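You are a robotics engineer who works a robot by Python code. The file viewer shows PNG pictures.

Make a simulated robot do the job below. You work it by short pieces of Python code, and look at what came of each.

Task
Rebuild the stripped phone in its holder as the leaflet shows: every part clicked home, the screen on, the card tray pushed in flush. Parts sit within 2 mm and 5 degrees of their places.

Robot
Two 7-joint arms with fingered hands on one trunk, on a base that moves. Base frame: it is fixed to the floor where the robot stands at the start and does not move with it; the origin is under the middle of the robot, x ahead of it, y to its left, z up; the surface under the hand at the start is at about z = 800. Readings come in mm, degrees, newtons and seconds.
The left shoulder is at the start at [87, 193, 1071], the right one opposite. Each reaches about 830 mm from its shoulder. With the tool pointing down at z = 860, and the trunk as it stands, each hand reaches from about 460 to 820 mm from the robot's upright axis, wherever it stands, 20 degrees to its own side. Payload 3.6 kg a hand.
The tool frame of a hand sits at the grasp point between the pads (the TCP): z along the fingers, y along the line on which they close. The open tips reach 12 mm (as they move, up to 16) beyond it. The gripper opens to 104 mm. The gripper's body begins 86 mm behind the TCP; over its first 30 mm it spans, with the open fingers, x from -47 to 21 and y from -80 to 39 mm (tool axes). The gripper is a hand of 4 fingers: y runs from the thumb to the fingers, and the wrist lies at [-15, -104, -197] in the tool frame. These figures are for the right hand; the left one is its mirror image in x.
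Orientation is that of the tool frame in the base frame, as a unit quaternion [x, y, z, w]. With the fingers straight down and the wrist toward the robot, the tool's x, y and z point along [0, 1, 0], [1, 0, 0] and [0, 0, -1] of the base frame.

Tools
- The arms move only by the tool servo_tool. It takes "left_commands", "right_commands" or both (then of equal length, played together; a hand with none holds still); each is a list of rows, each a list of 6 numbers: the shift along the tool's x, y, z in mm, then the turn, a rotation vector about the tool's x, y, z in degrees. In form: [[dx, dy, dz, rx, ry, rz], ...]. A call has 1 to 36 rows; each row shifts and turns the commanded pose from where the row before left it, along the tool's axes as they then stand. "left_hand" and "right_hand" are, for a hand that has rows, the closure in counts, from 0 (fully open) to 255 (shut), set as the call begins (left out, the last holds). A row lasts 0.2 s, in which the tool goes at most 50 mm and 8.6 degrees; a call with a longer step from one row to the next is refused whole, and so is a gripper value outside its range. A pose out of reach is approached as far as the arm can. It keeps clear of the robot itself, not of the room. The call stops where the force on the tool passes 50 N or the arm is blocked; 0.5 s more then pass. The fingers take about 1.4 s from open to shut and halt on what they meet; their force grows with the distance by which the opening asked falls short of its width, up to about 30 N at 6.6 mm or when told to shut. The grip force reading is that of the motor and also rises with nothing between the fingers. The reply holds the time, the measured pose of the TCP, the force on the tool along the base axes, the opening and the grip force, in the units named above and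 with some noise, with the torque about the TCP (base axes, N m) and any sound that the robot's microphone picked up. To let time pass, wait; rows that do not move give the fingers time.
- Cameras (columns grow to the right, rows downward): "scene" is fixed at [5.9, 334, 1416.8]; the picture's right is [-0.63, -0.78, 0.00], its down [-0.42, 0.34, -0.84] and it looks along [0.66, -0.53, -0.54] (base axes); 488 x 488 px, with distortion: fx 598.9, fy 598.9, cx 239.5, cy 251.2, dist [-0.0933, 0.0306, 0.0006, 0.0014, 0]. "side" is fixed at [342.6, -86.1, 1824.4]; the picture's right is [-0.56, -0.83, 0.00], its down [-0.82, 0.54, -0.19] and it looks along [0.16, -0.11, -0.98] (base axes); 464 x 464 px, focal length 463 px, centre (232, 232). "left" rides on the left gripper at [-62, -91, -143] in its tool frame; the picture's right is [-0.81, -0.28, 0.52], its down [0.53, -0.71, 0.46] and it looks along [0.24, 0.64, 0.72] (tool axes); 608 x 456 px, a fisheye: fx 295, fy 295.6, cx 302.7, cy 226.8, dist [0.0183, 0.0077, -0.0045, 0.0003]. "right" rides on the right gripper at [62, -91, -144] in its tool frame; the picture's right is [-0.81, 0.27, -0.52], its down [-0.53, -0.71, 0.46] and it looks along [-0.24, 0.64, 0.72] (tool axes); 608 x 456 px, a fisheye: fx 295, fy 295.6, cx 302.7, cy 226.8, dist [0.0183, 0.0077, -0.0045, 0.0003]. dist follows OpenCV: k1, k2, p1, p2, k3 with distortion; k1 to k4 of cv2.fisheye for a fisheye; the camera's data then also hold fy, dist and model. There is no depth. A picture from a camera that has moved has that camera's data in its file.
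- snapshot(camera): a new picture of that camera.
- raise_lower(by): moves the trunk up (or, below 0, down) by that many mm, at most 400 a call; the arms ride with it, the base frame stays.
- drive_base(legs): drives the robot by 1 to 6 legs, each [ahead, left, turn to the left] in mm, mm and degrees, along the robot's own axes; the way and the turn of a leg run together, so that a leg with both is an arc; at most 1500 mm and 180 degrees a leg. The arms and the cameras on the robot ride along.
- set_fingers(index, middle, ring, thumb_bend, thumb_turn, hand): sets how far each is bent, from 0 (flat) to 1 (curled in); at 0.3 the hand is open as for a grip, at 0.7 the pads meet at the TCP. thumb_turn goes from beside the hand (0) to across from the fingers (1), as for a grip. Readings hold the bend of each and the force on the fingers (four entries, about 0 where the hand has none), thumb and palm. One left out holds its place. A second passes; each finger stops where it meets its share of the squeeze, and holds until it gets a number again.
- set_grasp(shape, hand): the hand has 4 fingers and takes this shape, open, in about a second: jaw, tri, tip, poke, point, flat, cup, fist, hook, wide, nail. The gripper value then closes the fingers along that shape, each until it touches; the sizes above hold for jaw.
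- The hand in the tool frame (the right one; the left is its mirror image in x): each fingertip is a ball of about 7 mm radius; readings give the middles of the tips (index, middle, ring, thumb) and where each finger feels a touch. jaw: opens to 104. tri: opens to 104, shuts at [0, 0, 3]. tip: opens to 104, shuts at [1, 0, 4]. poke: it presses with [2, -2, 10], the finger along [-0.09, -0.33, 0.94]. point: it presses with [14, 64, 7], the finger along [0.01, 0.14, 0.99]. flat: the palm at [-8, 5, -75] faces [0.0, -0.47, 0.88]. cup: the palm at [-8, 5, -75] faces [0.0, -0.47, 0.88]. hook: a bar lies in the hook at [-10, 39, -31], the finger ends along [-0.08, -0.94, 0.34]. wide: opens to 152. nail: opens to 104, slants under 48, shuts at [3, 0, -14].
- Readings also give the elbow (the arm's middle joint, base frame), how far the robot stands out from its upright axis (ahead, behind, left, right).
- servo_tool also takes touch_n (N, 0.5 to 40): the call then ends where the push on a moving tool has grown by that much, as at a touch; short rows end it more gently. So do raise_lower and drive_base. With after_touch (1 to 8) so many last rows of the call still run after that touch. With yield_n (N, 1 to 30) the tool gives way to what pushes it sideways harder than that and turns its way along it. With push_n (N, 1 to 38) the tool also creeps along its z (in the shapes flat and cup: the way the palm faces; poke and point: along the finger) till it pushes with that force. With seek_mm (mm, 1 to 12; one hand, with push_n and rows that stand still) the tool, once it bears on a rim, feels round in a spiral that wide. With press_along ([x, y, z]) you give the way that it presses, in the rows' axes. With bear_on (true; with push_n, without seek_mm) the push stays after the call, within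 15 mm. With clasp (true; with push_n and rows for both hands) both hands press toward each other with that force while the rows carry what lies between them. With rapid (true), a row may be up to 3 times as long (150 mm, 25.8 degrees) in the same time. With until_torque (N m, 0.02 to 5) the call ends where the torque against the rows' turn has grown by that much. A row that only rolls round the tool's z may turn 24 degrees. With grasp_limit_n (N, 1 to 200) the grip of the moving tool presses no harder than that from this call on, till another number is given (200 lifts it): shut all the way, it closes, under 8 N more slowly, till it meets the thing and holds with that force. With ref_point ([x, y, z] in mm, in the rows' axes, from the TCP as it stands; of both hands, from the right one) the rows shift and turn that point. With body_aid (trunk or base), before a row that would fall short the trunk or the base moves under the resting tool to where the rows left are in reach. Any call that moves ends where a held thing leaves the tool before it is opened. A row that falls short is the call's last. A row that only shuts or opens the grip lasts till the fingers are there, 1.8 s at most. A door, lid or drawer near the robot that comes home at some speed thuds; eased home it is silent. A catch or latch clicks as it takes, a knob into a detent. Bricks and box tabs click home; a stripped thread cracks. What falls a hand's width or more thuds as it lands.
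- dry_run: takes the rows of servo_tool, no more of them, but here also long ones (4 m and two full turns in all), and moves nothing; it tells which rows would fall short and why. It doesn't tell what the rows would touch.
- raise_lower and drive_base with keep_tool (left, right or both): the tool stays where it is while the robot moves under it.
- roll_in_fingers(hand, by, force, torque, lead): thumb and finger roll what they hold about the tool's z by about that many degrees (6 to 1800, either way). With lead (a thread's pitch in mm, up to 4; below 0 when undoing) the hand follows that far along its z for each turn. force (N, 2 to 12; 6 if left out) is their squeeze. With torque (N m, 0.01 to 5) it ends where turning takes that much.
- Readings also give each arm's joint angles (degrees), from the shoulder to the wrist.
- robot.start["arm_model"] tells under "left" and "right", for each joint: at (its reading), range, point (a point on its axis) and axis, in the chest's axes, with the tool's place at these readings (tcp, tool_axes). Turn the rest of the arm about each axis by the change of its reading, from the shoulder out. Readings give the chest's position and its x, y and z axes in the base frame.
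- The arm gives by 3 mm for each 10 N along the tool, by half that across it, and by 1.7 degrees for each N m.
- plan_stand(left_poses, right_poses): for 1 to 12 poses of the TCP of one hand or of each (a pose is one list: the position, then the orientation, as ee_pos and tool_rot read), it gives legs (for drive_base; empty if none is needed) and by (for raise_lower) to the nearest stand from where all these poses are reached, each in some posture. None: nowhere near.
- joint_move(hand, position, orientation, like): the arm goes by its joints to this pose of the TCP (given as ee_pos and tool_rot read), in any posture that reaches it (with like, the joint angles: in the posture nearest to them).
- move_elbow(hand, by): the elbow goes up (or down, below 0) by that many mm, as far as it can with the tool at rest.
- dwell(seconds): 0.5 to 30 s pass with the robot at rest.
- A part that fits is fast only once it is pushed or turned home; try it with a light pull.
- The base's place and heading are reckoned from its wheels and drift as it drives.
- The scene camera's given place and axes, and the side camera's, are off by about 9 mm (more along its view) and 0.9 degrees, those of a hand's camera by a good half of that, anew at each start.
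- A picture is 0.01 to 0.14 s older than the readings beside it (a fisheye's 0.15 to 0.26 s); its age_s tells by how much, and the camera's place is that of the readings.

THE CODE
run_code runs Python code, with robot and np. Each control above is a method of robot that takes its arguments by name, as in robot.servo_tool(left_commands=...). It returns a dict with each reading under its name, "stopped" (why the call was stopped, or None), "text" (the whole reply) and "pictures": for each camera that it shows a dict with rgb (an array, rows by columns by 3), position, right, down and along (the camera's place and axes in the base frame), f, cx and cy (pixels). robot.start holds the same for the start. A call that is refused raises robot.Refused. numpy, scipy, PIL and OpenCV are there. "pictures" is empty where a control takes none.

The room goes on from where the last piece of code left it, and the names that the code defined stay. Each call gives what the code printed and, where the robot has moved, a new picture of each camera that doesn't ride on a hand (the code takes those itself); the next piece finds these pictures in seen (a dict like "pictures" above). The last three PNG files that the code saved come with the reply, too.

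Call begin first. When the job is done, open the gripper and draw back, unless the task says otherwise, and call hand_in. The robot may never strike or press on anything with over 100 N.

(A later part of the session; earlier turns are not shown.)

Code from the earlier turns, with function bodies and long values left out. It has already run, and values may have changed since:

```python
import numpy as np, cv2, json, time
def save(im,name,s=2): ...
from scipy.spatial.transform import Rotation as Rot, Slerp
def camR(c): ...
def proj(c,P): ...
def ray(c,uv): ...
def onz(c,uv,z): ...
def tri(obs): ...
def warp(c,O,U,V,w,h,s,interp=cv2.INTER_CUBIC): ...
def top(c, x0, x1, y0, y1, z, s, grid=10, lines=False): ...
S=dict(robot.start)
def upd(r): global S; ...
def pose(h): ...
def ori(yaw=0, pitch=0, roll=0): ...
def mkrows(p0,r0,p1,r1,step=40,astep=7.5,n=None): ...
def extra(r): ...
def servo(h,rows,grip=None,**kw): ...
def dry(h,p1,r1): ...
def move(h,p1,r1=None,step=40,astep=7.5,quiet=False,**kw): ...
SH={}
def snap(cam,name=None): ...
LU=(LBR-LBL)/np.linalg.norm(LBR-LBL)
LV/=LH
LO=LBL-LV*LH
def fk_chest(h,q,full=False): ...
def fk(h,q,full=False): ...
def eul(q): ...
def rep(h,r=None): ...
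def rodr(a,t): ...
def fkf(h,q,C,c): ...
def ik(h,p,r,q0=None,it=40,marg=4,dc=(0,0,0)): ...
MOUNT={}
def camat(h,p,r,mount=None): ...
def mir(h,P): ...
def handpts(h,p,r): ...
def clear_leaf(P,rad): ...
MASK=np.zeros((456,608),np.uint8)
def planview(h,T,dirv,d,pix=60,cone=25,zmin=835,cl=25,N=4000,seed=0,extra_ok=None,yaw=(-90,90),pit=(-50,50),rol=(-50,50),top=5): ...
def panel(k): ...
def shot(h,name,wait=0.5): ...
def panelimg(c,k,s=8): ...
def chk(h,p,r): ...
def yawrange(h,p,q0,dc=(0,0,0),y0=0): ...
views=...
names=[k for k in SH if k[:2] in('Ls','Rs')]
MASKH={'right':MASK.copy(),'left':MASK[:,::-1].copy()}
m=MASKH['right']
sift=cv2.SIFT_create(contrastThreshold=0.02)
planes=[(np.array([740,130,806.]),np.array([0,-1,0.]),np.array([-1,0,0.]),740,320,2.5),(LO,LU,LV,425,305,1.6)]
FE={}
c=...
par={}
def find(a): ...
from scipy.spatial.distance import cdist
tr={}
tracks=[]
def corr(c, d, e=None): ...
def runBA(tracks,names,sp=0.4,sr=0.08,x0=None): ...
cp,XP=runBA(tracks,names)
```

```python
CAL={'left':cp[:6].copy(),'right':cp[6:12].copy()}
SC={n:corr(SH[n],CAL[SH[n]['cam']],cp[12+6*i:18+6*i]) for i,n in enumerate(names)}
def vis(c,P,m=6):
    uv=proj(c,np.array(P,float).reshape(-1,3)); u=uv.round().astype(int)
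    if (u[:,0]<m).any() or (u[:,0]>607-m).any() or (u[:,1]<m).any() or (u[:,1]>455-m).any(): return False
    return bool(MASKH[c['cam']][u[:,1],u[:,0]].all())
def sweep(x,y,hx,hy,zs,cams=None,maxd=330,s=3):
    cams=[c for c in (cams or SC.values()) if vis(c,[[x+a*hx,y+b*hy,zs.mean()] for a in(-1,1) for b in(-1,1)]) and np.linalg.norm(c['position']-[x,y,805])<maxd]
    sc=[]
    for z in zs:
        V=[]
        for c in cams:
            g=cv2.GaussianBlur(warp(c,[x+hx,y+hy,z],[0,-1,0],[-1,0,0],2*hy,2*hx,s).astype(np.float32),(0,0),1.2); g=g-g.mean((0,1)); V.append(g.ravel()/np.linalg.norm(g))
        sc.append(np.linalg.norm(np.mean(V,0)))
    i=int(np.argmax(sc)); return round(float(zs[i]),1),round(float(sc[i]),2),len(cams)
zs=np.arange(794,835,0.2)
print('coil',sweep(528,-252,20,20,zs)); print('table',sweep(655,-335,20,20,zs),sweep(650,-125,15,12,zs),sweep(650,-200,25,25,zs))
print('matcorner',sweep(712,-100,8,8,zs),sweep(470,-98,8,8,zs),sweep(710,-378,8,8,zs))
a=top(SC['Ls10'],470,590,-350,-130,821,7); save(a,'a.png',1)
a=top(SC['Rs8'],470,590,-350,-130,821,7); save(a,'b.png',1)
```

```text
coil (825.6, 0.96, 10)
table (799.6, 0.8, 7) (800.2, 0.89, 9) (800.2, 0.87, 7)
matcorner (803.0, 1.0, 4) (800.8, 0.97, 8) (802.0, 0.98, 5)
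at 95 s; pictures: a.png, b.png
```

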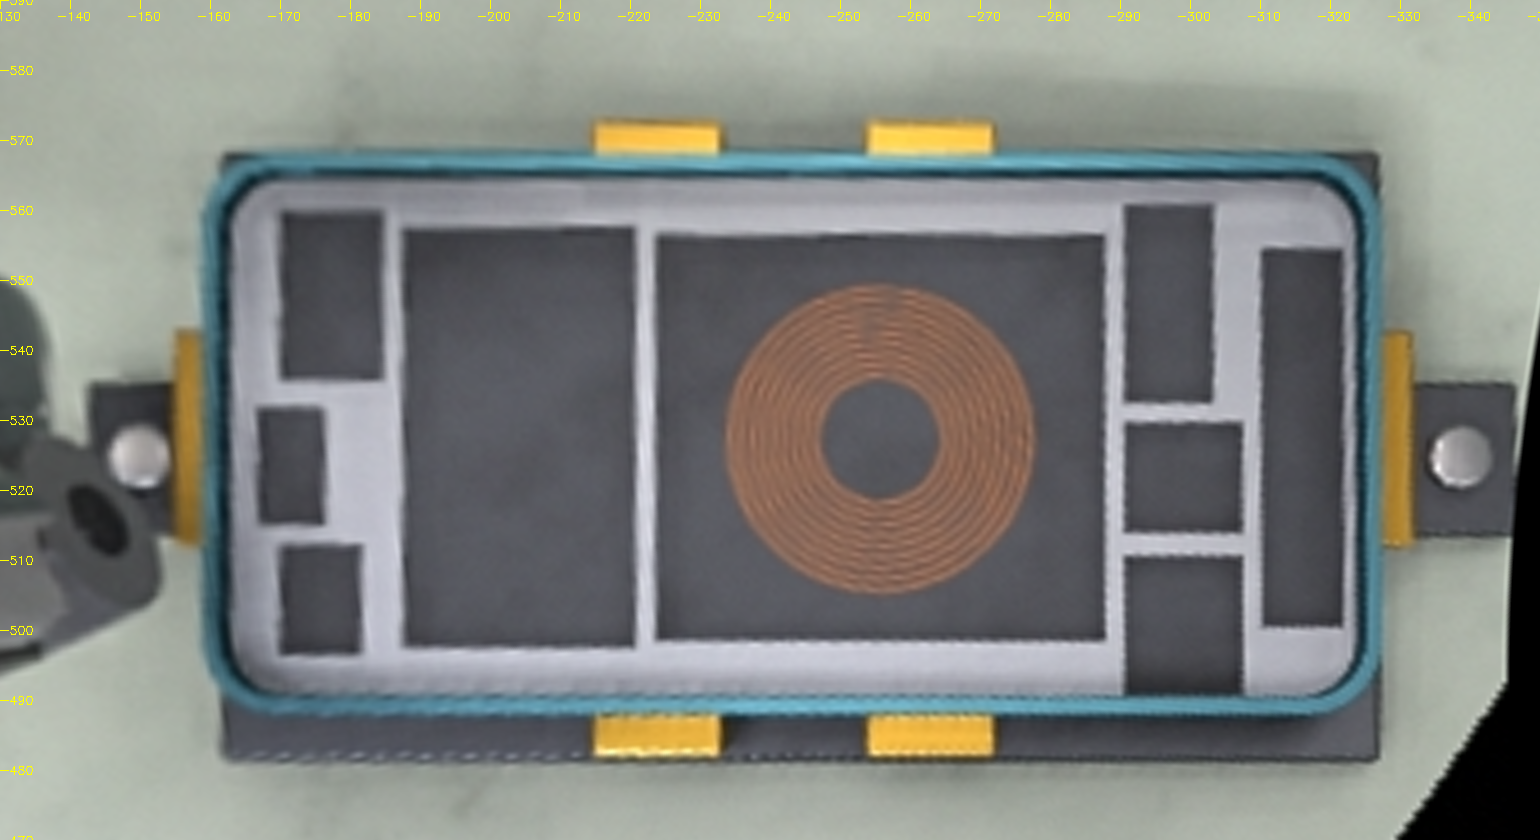

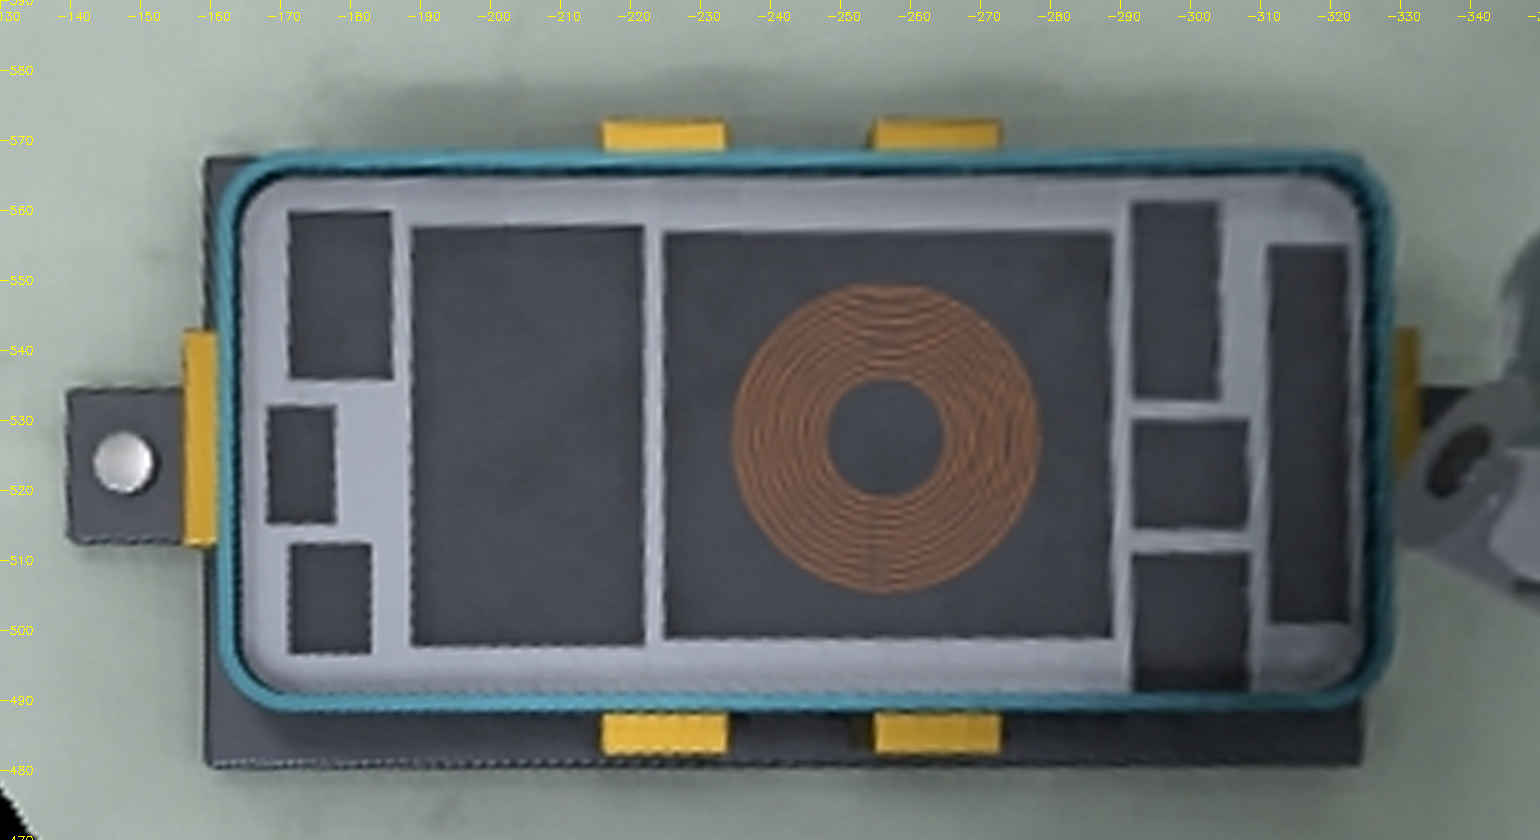

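```python
def crop(c,P,half=40,s=8,up=(0,0,1),foc=None):
    # virtual pinhole look at P; half = half width in mm at P
    P=np.array(P,float); d=P-c['position']; d/=np.linalg.norm(d)
    upv=np.array(up,float); U=np.cross(d,upv)
    if np.linalg.norm(U)<0.25: U=np.cross(d,[1,0,0])
    U/=np.linalg.norm(U); V=np.cross(d,U)
    hw,hh=(half,half) if np.isscalar(half) else half
    return warp(c,P-U*hw-V*hh,U,V,2*hw,2*hh,s,cv2.INTER_LANCZOS4)
def mosaic(ims,n):
    ims=list(ims)
    while len(ims)%n: ims.append(np.zeros_like(ims[0]))
    return np.vstack([np.hstack(ims[i:i+n]) for i in range(0,len(ims),n)])
print('pockets',sweep(520,-176,14,10,zs),sweep(522,-300,12,12,zs),'rim',sweep(566,-243,3,8,zs),sweep(490,-243,3,8,zs))
for P,nm in(((525,-180,826),'a'),((505,-300,826),'b'),((576,-65,810),'c')):
    L=[n for n in SC if vis(SC[n],P,25) and np.linalg.norm(SC[n]['position']-P)<330]
    L.sort(key=lambda n:-(np.linalg.norm((SC[n]['position']-P)[:2])/np.linalg.norm(SC[n]['position']-P)))
    print([(n,(SC[n]['position']-P).round()) for n in L[:4]])
    save(mosaic([crop(SC[n],P,(45,32),8) for n in L[:4]],2),nm+'.png',1)
```

```text
pockets (827.4, 0.94, 10) (827.2, 0.99, 10) rim (827.4, 0.78, 11) (831.4, 0.97, 9)
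[('Ls7', array([-133.,  208.,  160.])), ('Ls5', array([-28., 246., 183.])), ('Rs12', array([-156.,  -64.,  159.])), ('Ls8', array([-121.,   88.,  154.]))]
[('Rs4', array([ -19., -236.,  192.])), ('Rs6', array([-129.,  -99.,  149.])), ('Ls12', array([-70., 138., 195.])), ('Ls13', array([-120.,   38.,  159.]))]
[('Ls13', array([-191., -197.,  175.])), ('Rs12', array([-207., -179.,  175.])), ('Ls7', array([-184.,   93.,  176.])), ('Ls8', array([-172.,  -27.,  170.]))]
at 95 s; pictures: a.png, b.png, c.png
```

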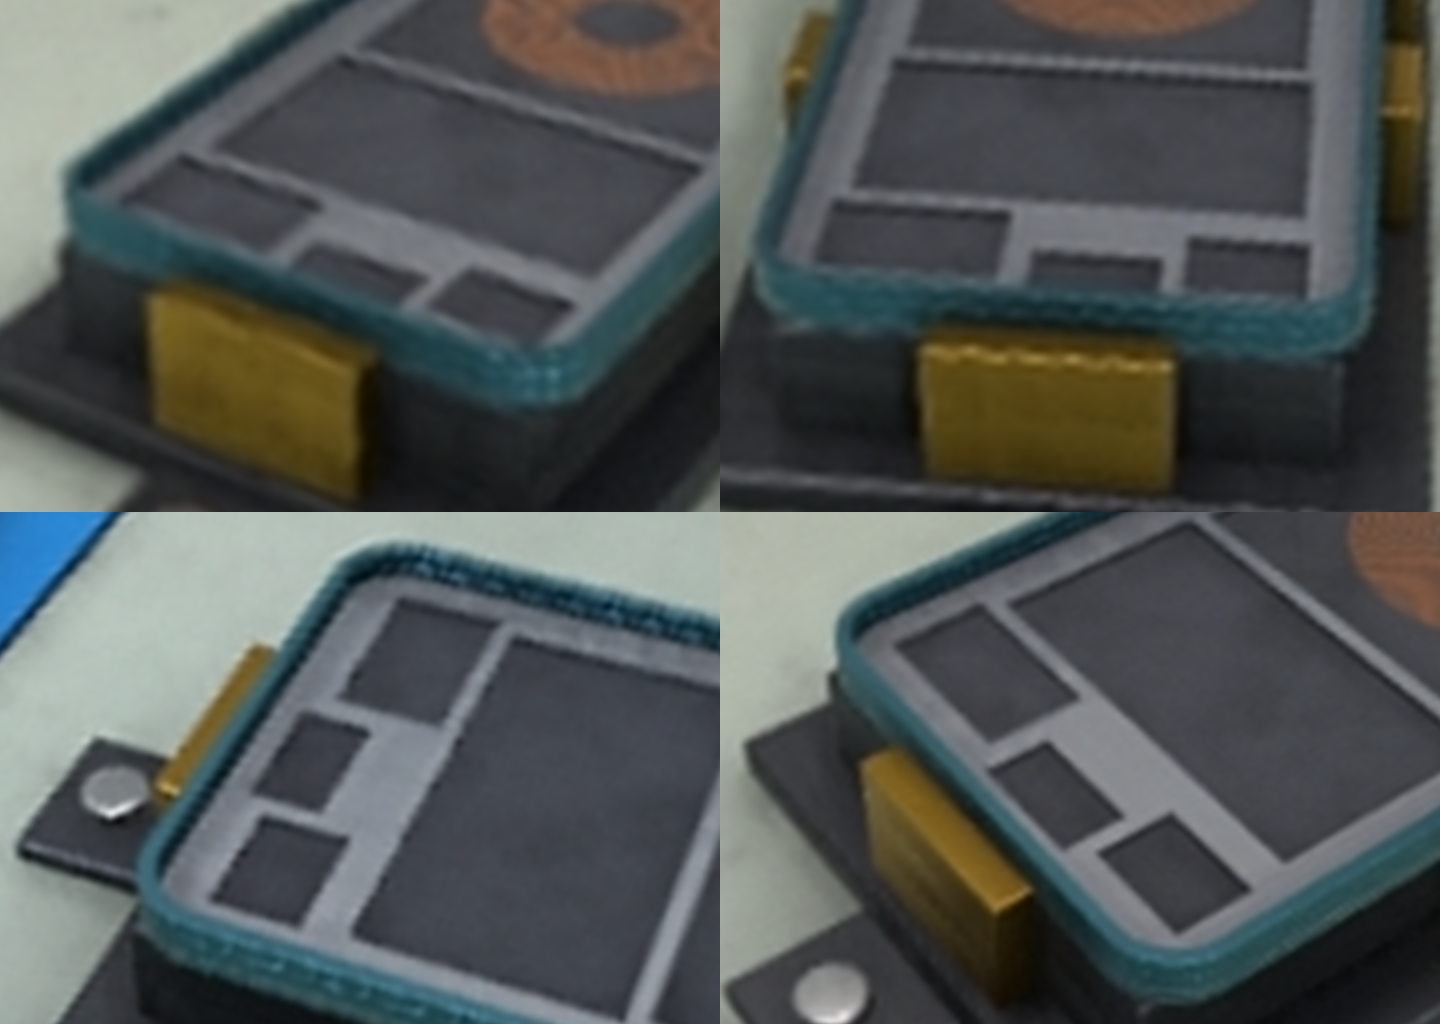

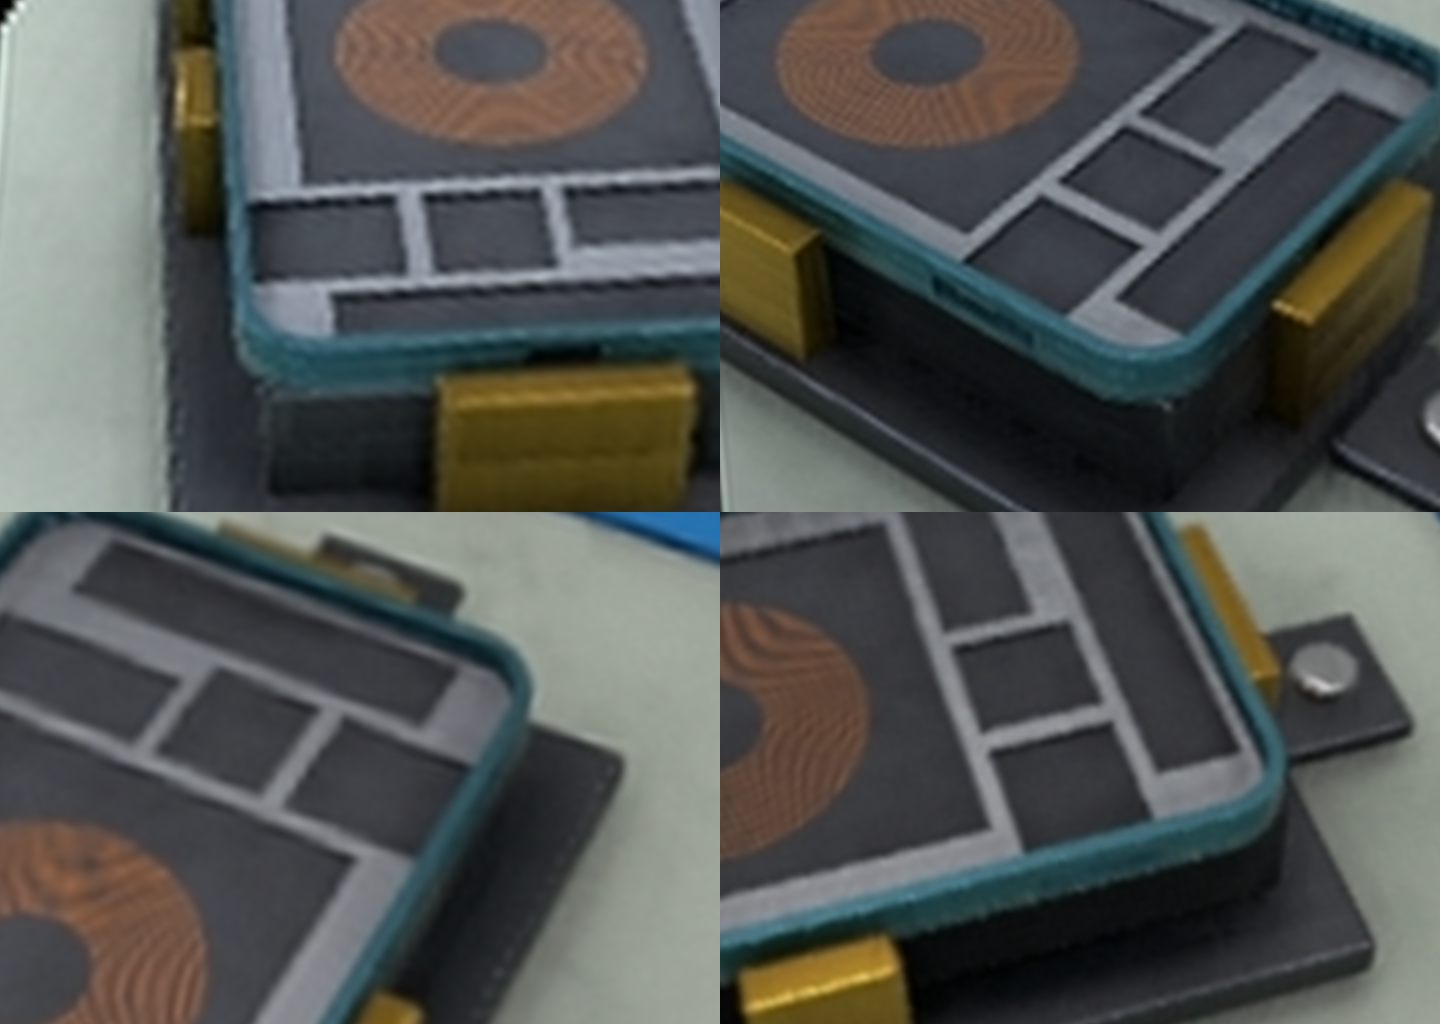

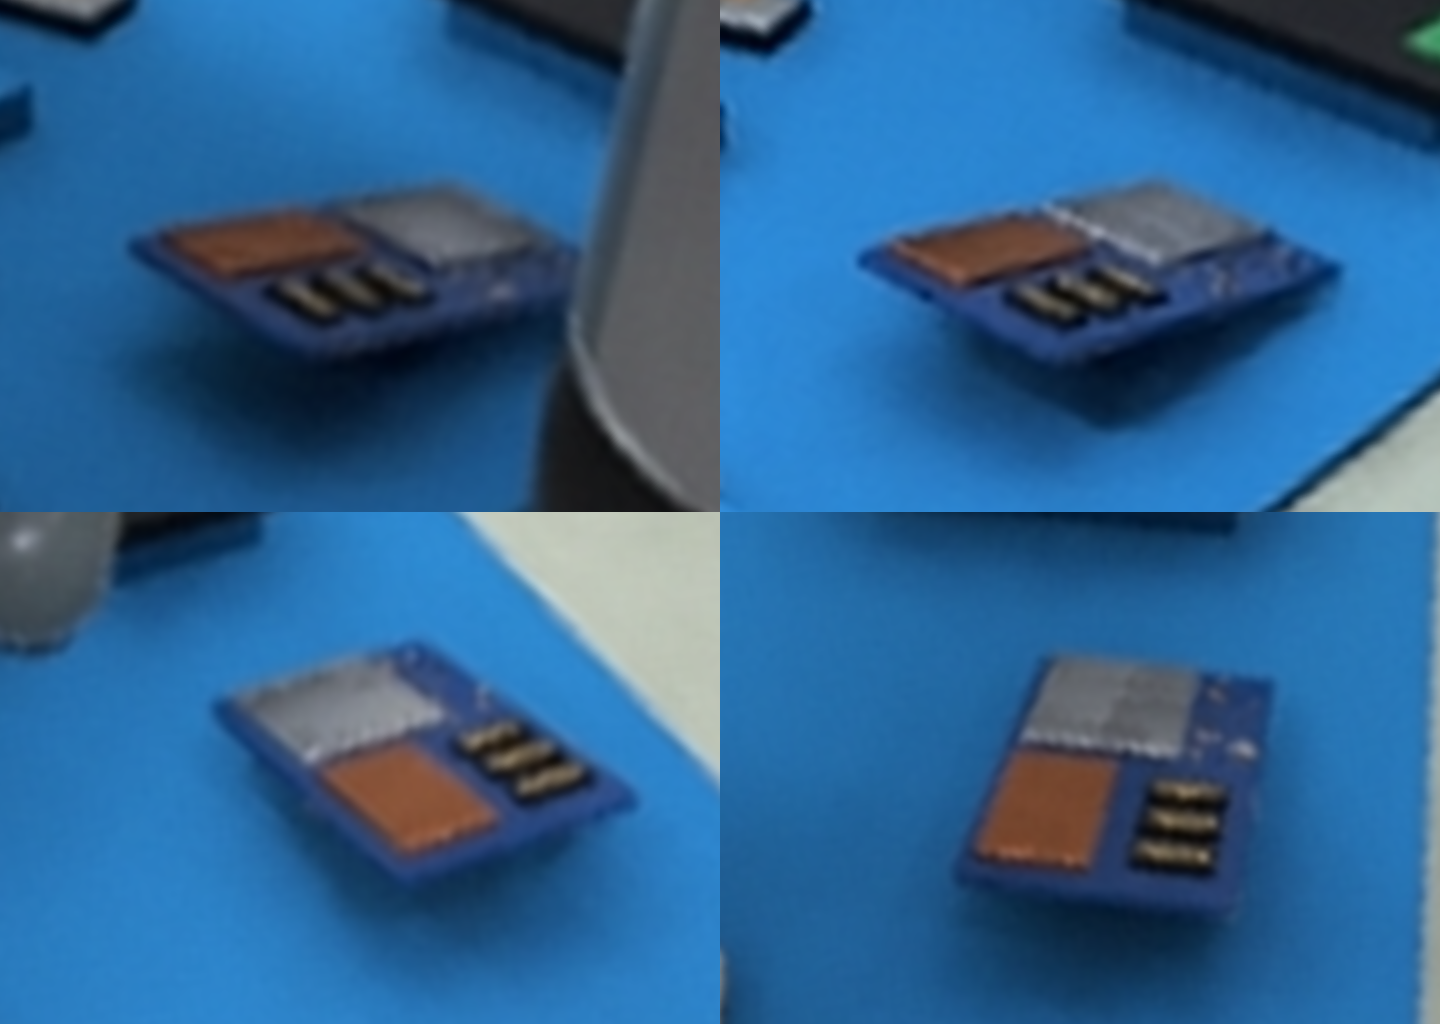

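```python
def best(P,k=1,m=12,pool=None):
    P=np.array(P,float); pool=pool or SC
    L=[n for n in pool if vis(pool[n],[P+[a,b,0] for a in(-m,0,m) for b in(-m,0,m)],3)]
    L.sort(key=lambda n:np.linalg.norm(pool[n]['position']-P)+1.0*np.linalg.norm((pool[n]['position']-P)[:2]))
    return L[:k]
save(top(SC['Ls1'],470,720,-110,120,805,5.5),'a.png',1)
save(top(SC['Rs1'],470,720,-600,-380,805,5.5),'b.png',1)
```

```text
at 95 s; pictures: a.png, b.png
```

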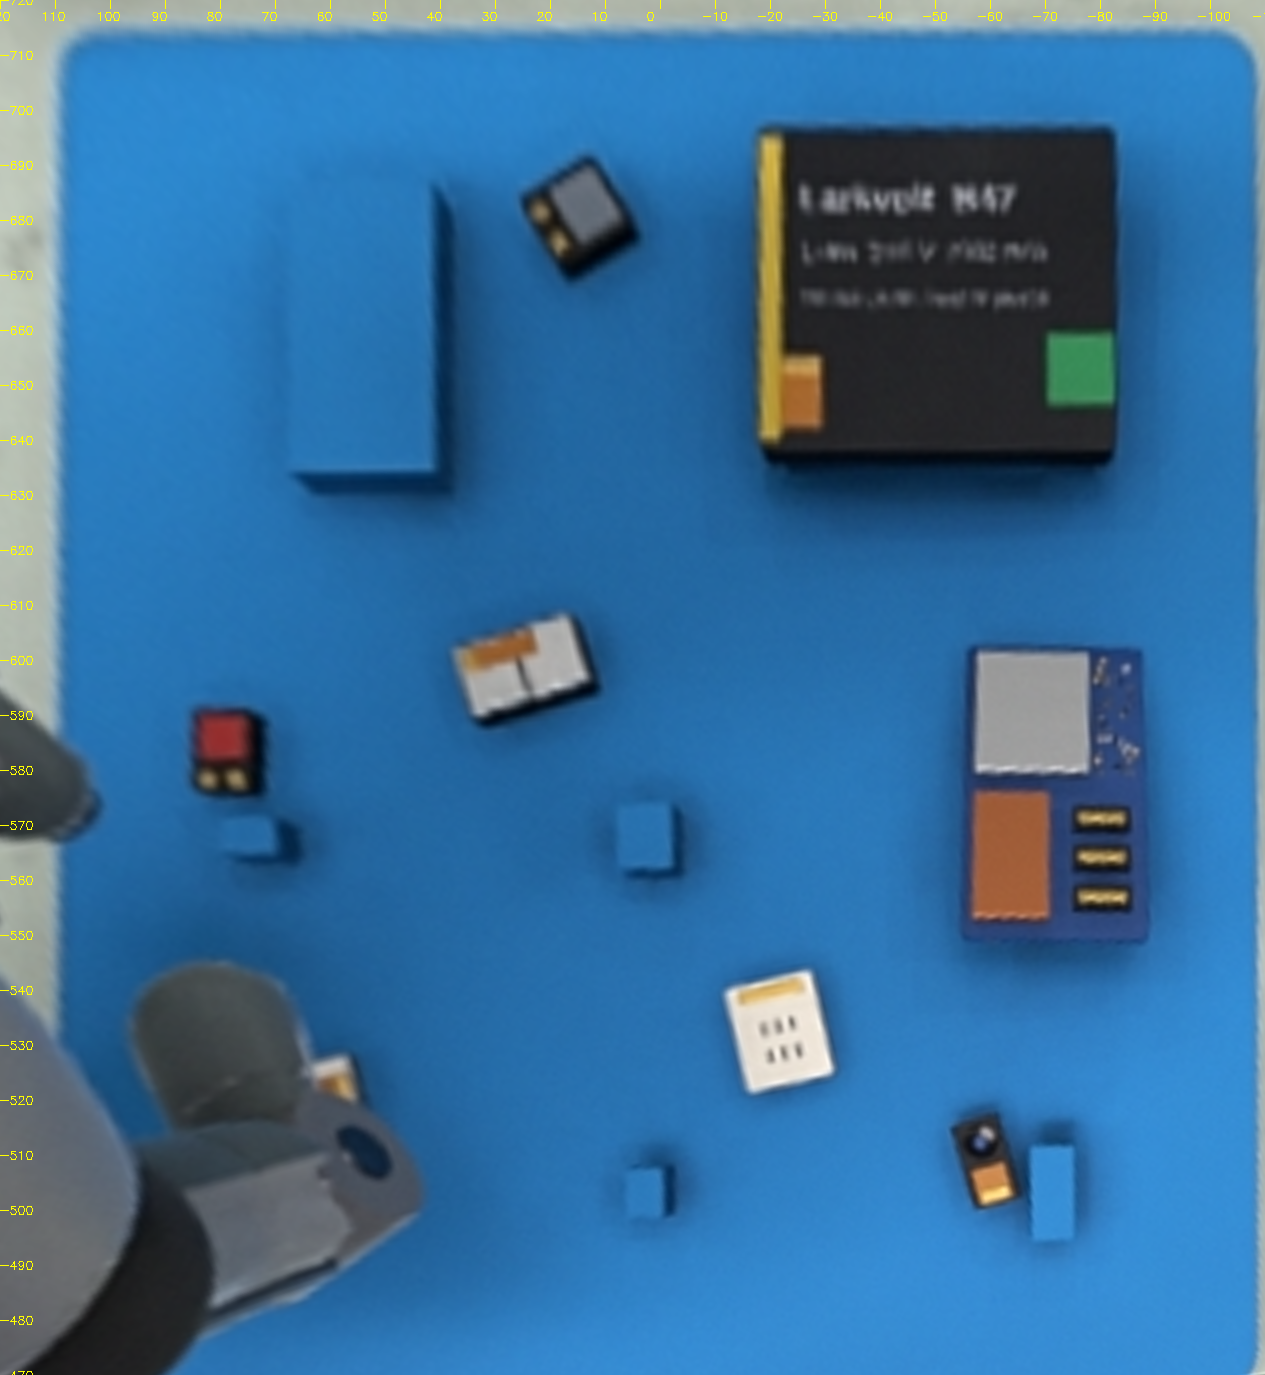

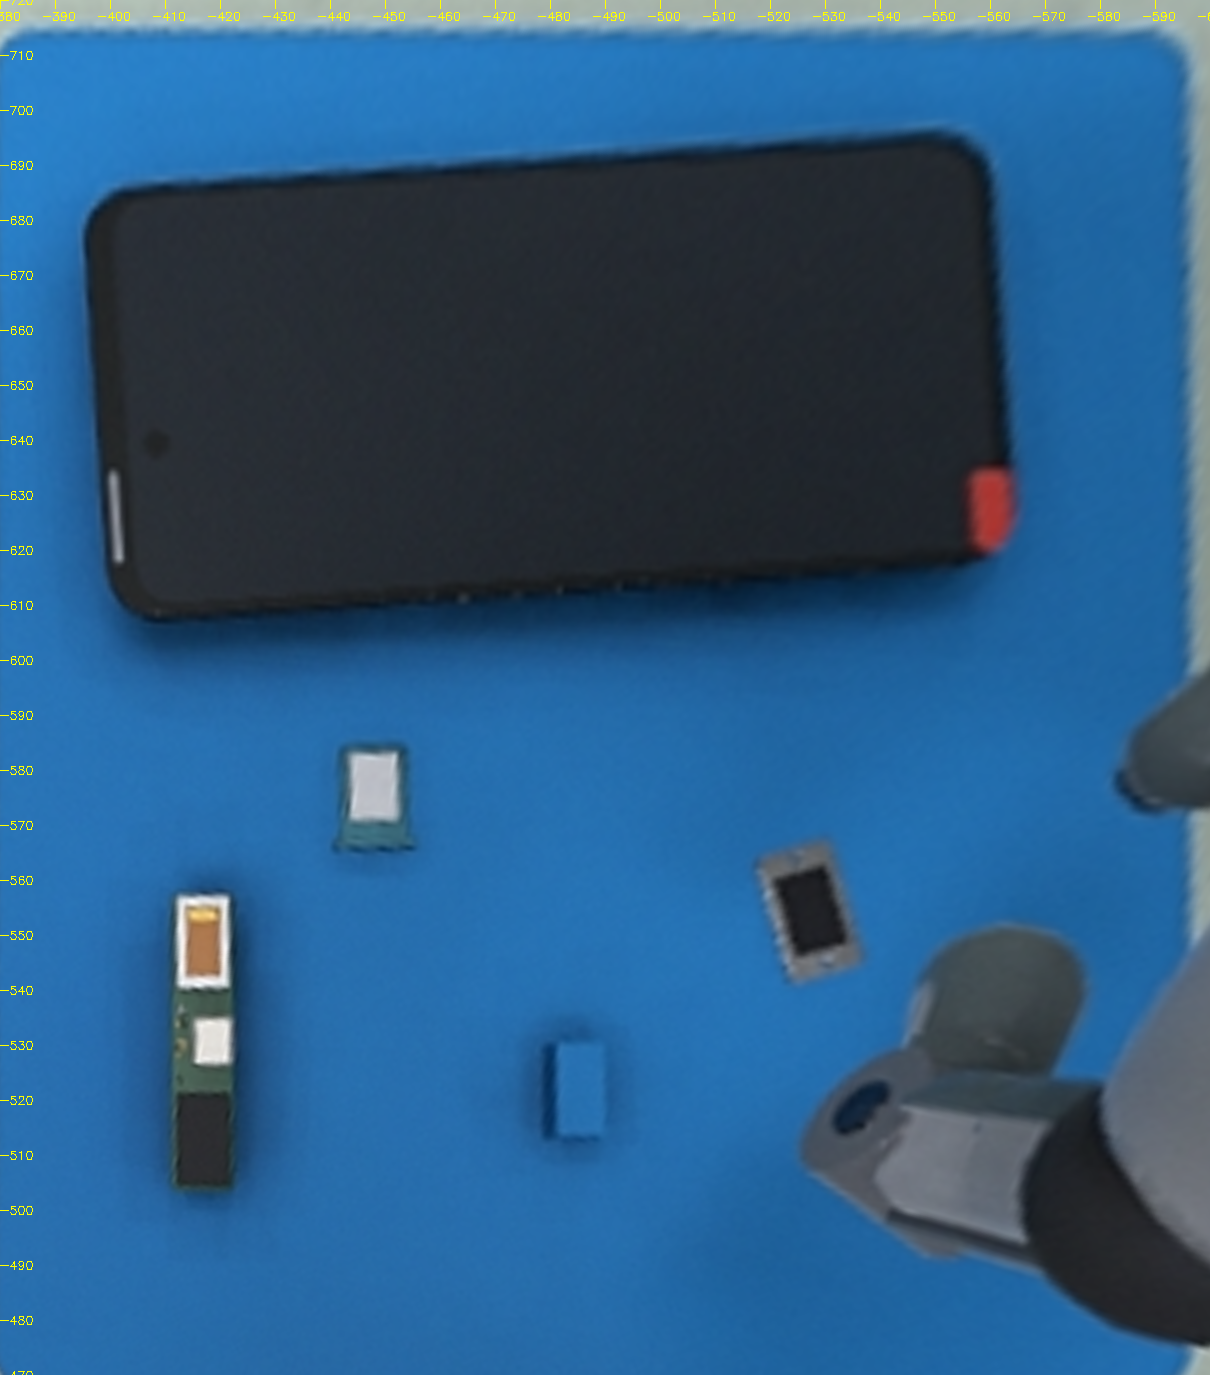

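```python
zs=np.arange(800,826,0.2)
PARTS=dict(rcam=(599,24,7,9),fcam=(508,-59,7,3),ear=(583.5,79,6,4),spk=(681,14,5,5),sim=(532.5,-21.5,7,6),mot=(521,69,4,10),bat=(675,-45,12,20),mbA=(563,-80,9,5),mbB=(590,-82,9,4),mbO=(575,-64,5,6),tray=(577,-448,8,5),cov=(554,-527,9,6),chg=(540,-417,14,4),scr=(625,-552,8,6))
for k,v in PARTS.items(): print(k,sweep(*v,zs))
for k,v in dict(p1=(660,53,30,15),p2=(567,2,9,8),p3=(503.5,2,7,6),p4=(504,-71,11,4)).items(): print(k,sweep(*v,zs))
```

```text
rcam (807.6, 0.91, 6)
fcam (807.4, 0.95, 10)
ear (807.2, 0.97, 3)
spk (807.6, 1.0, 5)
sim (806.6, 0.92, 9)
mot (807.0, 0.94, 8)
bat (816.0, 0.96, 6)
mbA (817.6, 0.75, 10)
mbB (810.4, 0.65, 11)
mbO (813.4, 0.93, 11)
tray (804.0, 0.99, 9)
cov (803.2, 0.98, 5)
chg (815.2, 0.97, 10)
scr (813.2, 1.0, 3)
p1 (804.4, 0.96, 3)
p2 (811.2, 0.79, 5)
p3 (811.6, 0.69, 8)
p4 (811.4, 0.83, 9)
at 95 s; pictures: none, as the robot has not moved
```

```python
def fuse(x,y,z,hx,hy,s=14,k=4,pool=None,grid=5,cams=None):
    pool=pool or SC
    cams=cams or [pool[n] for n in best((x,y,z),k,min(hx,hy,10),pool)]
    ims=[top(c,x-hx,x+hx,y-hy,y+hy,z,s,grid=0).astype(np.float32) for c in cams]
    im=np.mean(ims,0).astype(np.uint8).copy()
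    if grid: ticks(im,x+hx,y+hy,2*hx,2*hy,s,grid)
    return im
def ticks(im,x1,y1,h,w,s,grid):
    for x in np.arange(np.ceil((x1-h)/grid)*grid,x1+.01,grid):
        r=int(round((x1-x)*s)); cv2.line(im,(0,r),(8,r),(255,255,0),1); cv2.putText(im,str(int(x)),(9,r+4),0,0.4,(255,255,0),1)
    for y in np.arange(np.ceil((y1-w)/grid)*grid,y1+.01,grid):
        r=int(round((y1-y)*s)); cv2.line(im,(r,0),(r,8),(255,255,0),1); cv2.putText(im,str(int(y)),(r-14,20),0,0.4,(255,255,0),1)
L=[(599,23,807.6),(508,-59,807.4),(583,78,807.2),(680,14,807.6),(532,-21,806.6),(521,68,807),(576,-448,804),(554,-527,803.2)]
save(mosaic([fuse(*p,18,18,12) for p in L],4),'a.png',1)
save(fuse(528,-243,827.3,45,90,9,k=5,grid=10),'b.png',1)
```

```text
at 95 s; pictures: a.png, b.png
```

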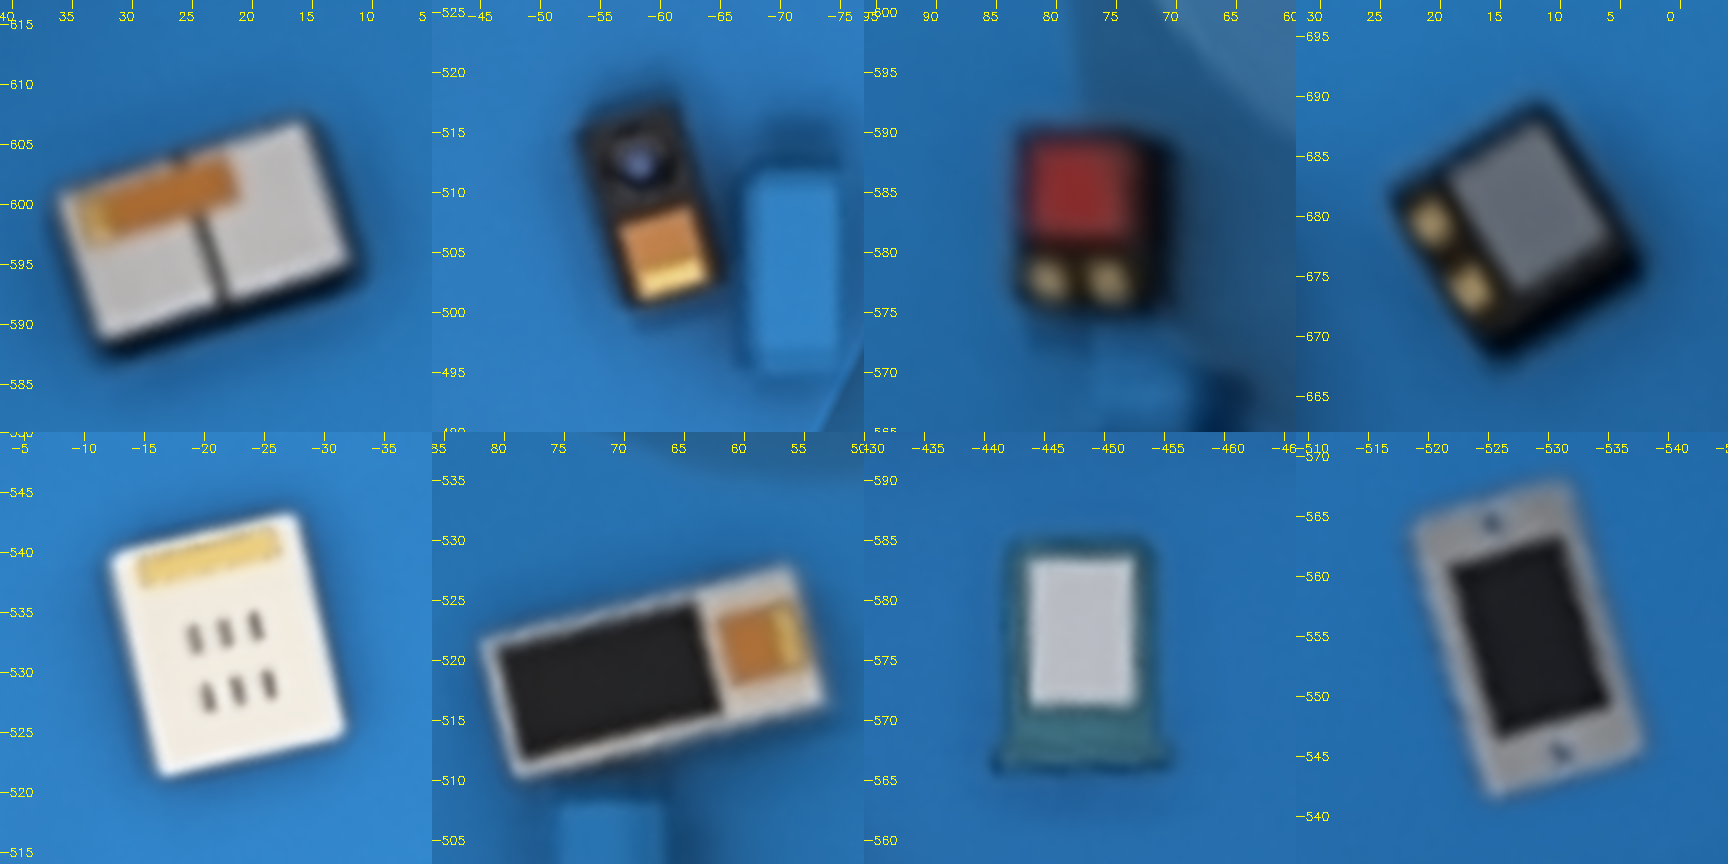

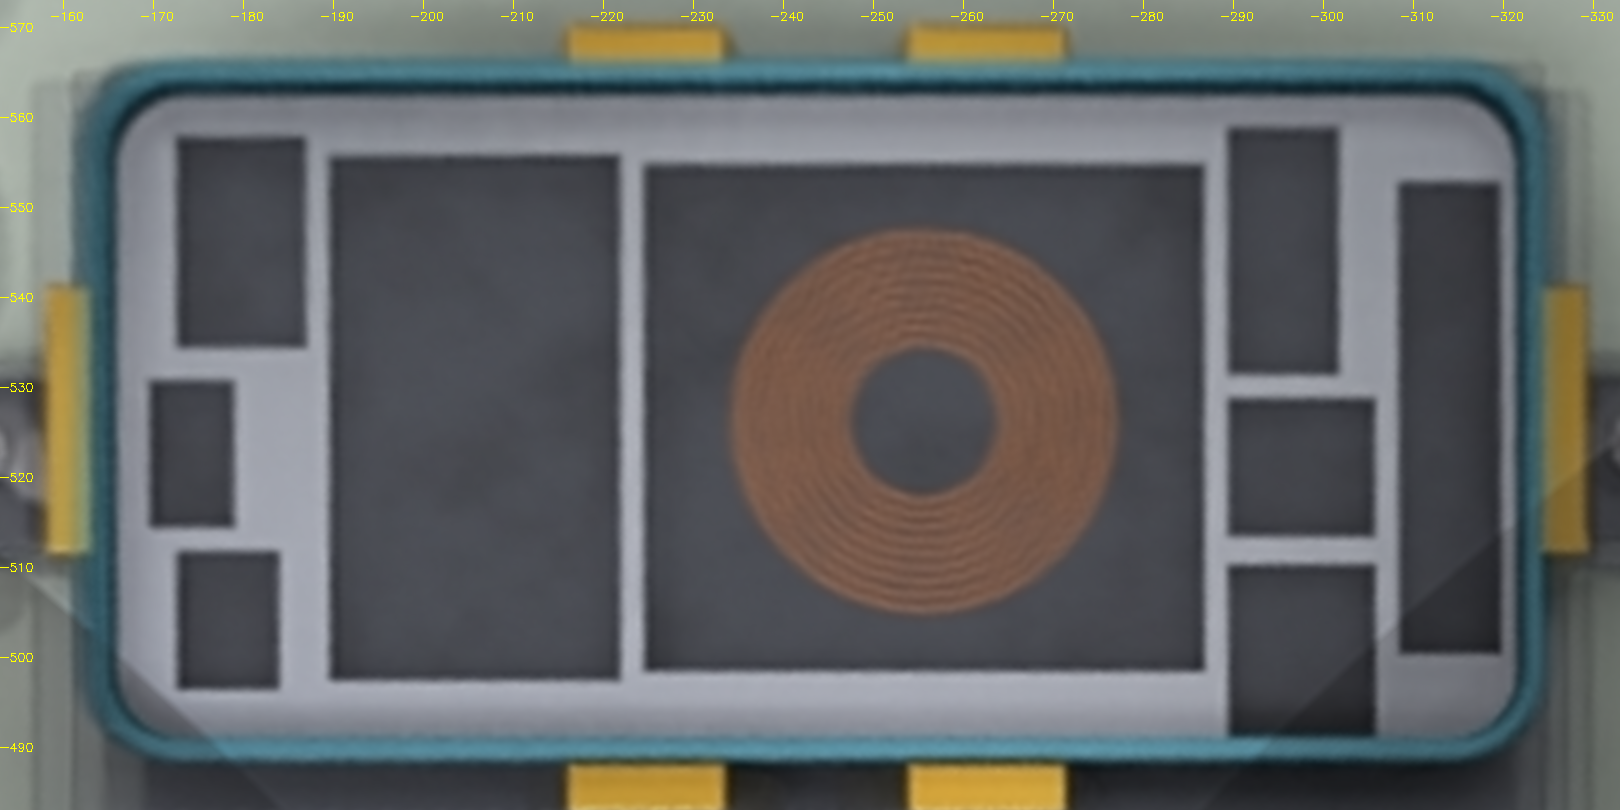

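```python
for h in MOUNT:
    t,M=MOUNT[h]; d=CAL[h]
MOUNT0={h:MOUNT[h] for h in MOUNT}
for h in('left','right'):
    ts=[];Ms=[]
    for n in names:
        c=SH[n]
        if c['cam']==h: ts.append(c['tr'].inv().apply(c['position']-c['tp'])); Ms.append(c['tr'].inv().as_matrix()@camR(c))
    t=np.mean(ts,0); M=Rot.from_matrix(np.array(Ms)).mean().as_matrix(); MOUNT0[h]=(t,M); print(t,np.std(ts,0))
    MOUNT[h]=(t+M@CAL[h][:3],M@Rot.from_rotvec(np.radians(CAL[h][3:])).as_matrix()); print(MOUNT[h][0])
def toolpose(c):
    t,M=MOUNT[c['cam']]; R=camR(c)@M.T; return c['position']-R@t, Rot.from_matrix(R)
def look(h,name=None,wait=0.5):
    if wait: upd(robot.dwell(seconds=wait))
    c=corr(snap(h),CAL[h]); c['tp'],c['tr']=toolpose(c)
    if name: LK[name]=c
    return c
LK={}
def armpts(h,p,r,q=None):
    P,rad=handpts(h,p,r)
    q,ok,pts=ik(h,p,r,q)
    arm=np.array([pts[3]*(1-s)+pts[5]*s for s in np.linspace(0,1,5)])
    return np.vstack([P,arm]),np.r_[rad,[65]*5]
def apart(h,p,r,gap=20):
    A,ra=armpts(h,np.array(p,float),r)
    return lambda P,rad:(cdist(P,A)-rad[:,None]-ra[None]).min()>gap
move('right',[560,-420,920],ori(10,0,0))
pl,rl=np.array([560,-160,990.]),ori(0,0,0)
print(dry('left',pl,rl))
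V=planview('right',pl+[0,0,12],[0,1,0],85,cone=15,N=30000,extra_ok=apart('left',pl,rl),zmin=850)
```

```text
[ -62.27  -91.09 -142.61] [0.84 0.75 0.66]
[ -61.14  -83.03 -141.92]
[  62.64  -91.71 -143.45] [0.74 0.77 0.61]
[  62.33  -97.23 -147.41]
right t 96.2 p [ 565.8 -420.9  919. ] ypr [10.1  0.2  0.1] F [-0.5, 0.4, 0.2] w 22.6 g 0.0 stop None ["right joints allow a turn about the tool's z of: [90.0, -120.0]"]
every row is in reach
left fingertips at the last pose, as now bent (base frame): [[578.0, -161.0, 1001.0], [556.0, -150.0, 1034.0], [553.0, -134.0, 1042.0], [541.0, -162.0, 1002.0]]
at 96 s; pictures: scene, side
```

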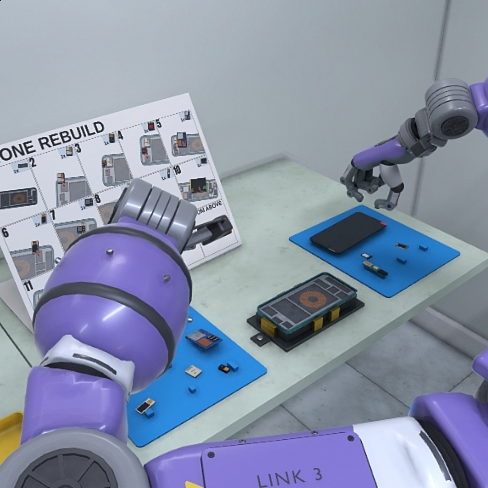

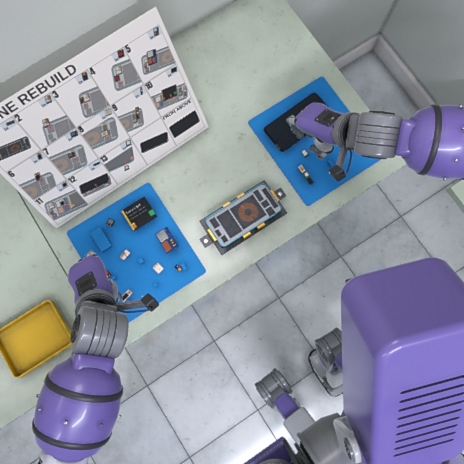

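```python
for i,n in enumerate(names):
    c=SH[n]; h=c['cam']; t,M=MOUNT0[h]
    dp=(c['tp']+c['tr'].apply(t))-c['position']; dr=np.degrees((c['tr']*Rot.from_matrix(M)*Rot.from_matrix(camR(c)).inv()).as_rotvec())
    print(n,'tcp-cam',dp,dr,' BA',cp[12+6*i:18+6*i])
for k in range(5):
    r=upd(robot.dwell(seconds=0.5)); c=robot.snapshot(camera='left')['pictures']['left']
    print(r['left_ee_pos'],r['left_tool_rot'],c['position'],np.array(c['along']*1e4),r['left_joint angles'],r['chest position'])
print(robot.snapshot(camera='left').keys())
```

```text
Ls0 tcp-cam [ 1.21  0.83 -0.5 ] [-0.02  0.02 -0.03]  BA [ 0.4   0.03 -0.69 -0.05  0.02 -0.01]
Ls1 tcp-cam [ 0.47 -0.66 -0.37] [ 0.01 -0.18  0.04]  BA [ 0.17 -0.55 -0.27 -0.07  0.02  0.03]
Ls2 tcp-cam [-0.31 -0.13 -0.69] [-0.01  0.04  0.04]  BA [-0.34  0.4   0.13  0.01  0.08  0.05]
Ls3 tcp-cam [-0.27 -1.63 -0.41] [-0.06 -0.04  0.11]  BA [-0.1  -1.03 -0.49 -0.03  0.    0.05]
Ls4 tcp-cam [0.79 0.42 0.63] [ 0.02 -0.11  0.03]  BA [ 0.38 -0.08  1.15 -0.05 -0.03 -0.07]
Ls5 tcp-cam [0.3  0.09 0.89] [ 0.08 -0.1  -0.1 ]  BA [-0.38 -0.25  0.23 -0.05  0.01 -0.07]
Ls6 tcp-cam [-0.95  1.17 -0.48] [-0.04 -0.05 -0.04]  BA [-0.56  0.41  0.11  0.05  0.07 -0.04]
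Ls7 tcp-cam [0.08 1.06 0.49] [0.06 0.1  0.08]  BA [-0.25  0.49  0.24  0.02  0.01  0.05]
Ls8 tcp-cam [-0.37  1.01  0.3 ] [-0.06 -0.1  -0.09]  BA [-0.19  0.39 -0.01 -0.02 -0.03  0.09]
Ls9 tcp-cam [-0.31 -0.52  0.09] [0.06 0.05 0.04]  BA [-0.55  0.34  0.03  0.    0.02 -0.03]
Ls10 tcp-cam [ 0.39 -0.82  0.33] [-0.15  0.09 -0.04]  BA [ 0.05  0.06 -0.12  0.04 -0.   -0.03]
Ls11 tcp-cam [ 1.43 -1.51  0.01] [0.09 0.04 0.03]  BA [ 0.89 -0.27 -0.95 -0.03  0.03  0.01]
Ls12 tcp-cam [0.78 0.71 0.78] [-0.05  0.03 -0.13]  BA [ 0.65 -0.01  0.29 -0.01 -0.06 -0.03]
Ls13 tcp-cam [ 0.8   0.49 -1.38] [0.06 0.   0.02]  BA [ 0.27  0.55  0.17  0.1  -0.06  0.03]
Rs0 tcp-cam [ 0.32 -1.01  0.13] [ 0.05  0.   -0.03]  BA [ 0.28 -0.55  0.   -0.05 -0.01  0.03]
Rs1 tcp-cam [ 0.53 -0.01  0.15] [-0.15  0.07  0.05]  BA [ 0.31  0.31  0.16  0.01 -0.02 -0.04]
Rs2 tcp-cam [-0.18 -1.08 -0.16] [-0.09  0.08  0.02]  BA [-0.32 -0.5   0.06 -0.03  0.06  0.06]
Rs3 tcp-cam [-0.48 -0.44  0.51] [ 0.14 -0.12 -0.01]  BA [-0.53  0.27  0.75  0.06 -0.01  0.03]
Rs4 tcp-cam [-1.53 -0.8  -0.15] [0.08 0.12 0.02]  BA [-1.04  0.1  -0.31 -0.02  0.16 -0.  ]
Rs5 tcp-cam [0.78 0.56 1.16] [-0.03  0.09 -0.08]  BA [ 0.24 -0.02  0.55 -0.03 -0.08 -0.01]
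Rs6 tcp-cam [-0.67 -0.21 -0.44] [ 0.03 -0.02  0.1 ]  BA [ 0.58  0.05  0.13  0.01 -0.04 -0.01]
Rs7 tcp-cam [ 0.34  0.37 -0.95] [-0.06 -0.09 -0.06]  BA [ 0.13  0.34 -0.69  0.02  0.03  0.04]
Rs8 tcp-cam [ 0.73 -0.04 -0.39] [0.1  0.09 0.02]  BA [ 0.13 -0.33 -0.1   0.   -0.01 -0.02]
Rs11 tcp-cam [ 0.17 -0.96  0.58] [-0.02 -0.03 -0.07]  BA [ 0.16 -0.67 -0.26 -0.07 -0.1  -0.04]
Rs12 tcp-cam [-0.38  1.77 -0.88] [-0.08 -0.04 -0.01]  BA [-0.37  0.54 -0.1   0.08  0.02  0.03]
[541.8, 61.2, 933.7] [0.709, 0.706, -0.001, 0.0] [ 451.6    0.7 1074.6] [ 6444.  2381. -7266.] [129.0, 68.1, -84.1, 116.2, 68.5, -73.7, 50.1] [69.8, -201.0, 1080.3]
[541.8, 61.1, 933.7] [0.709, 0.706, -0.001, 0.0] [ 451.6    0.6 1074.6] [ 6444.  2381. -7266.] [129.0, 68.1, -84.1, 116.2, 68.5, -73.7, 50.1] [69.8, -201.0, 1080.3]
[541.8, 61.1, 933.7] [0.709, 0.706, -0.001, 0.0] [ 451.5    0.7 1074.6] [ 6444.  2381. -7267.] [129.0, 68.1, -84.1, 116.2, 68.5, -73.7, 50.1] [69.8, -201.0, 1080.3]
[541.8, 61.2, 933.7] [0.709, 0.706, -0.001, 0.0] [ 451.5    0.7 1074.6] [ 6444.  2382. -7267.] [129.0, 68.1, -84.1, 116.2, 68.5, -73.7, 50.1] [69.8, -201.0, 1080.3]
[541.8, 61.2, 933.7] [0.709, 0.706, -0.001, 0.0] [ 451.5    0.7 1074.6] [ 6444.  2382. -7266.] [129.0, 68.1, -84.1, 116.2, 68.5, -73.7, 50.1] [69.8, -201.0, 1080.3]
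dict_keys(['stopped', 'text', 'taken', 'pictures'])
at 99 s; pictures: scene, side
```

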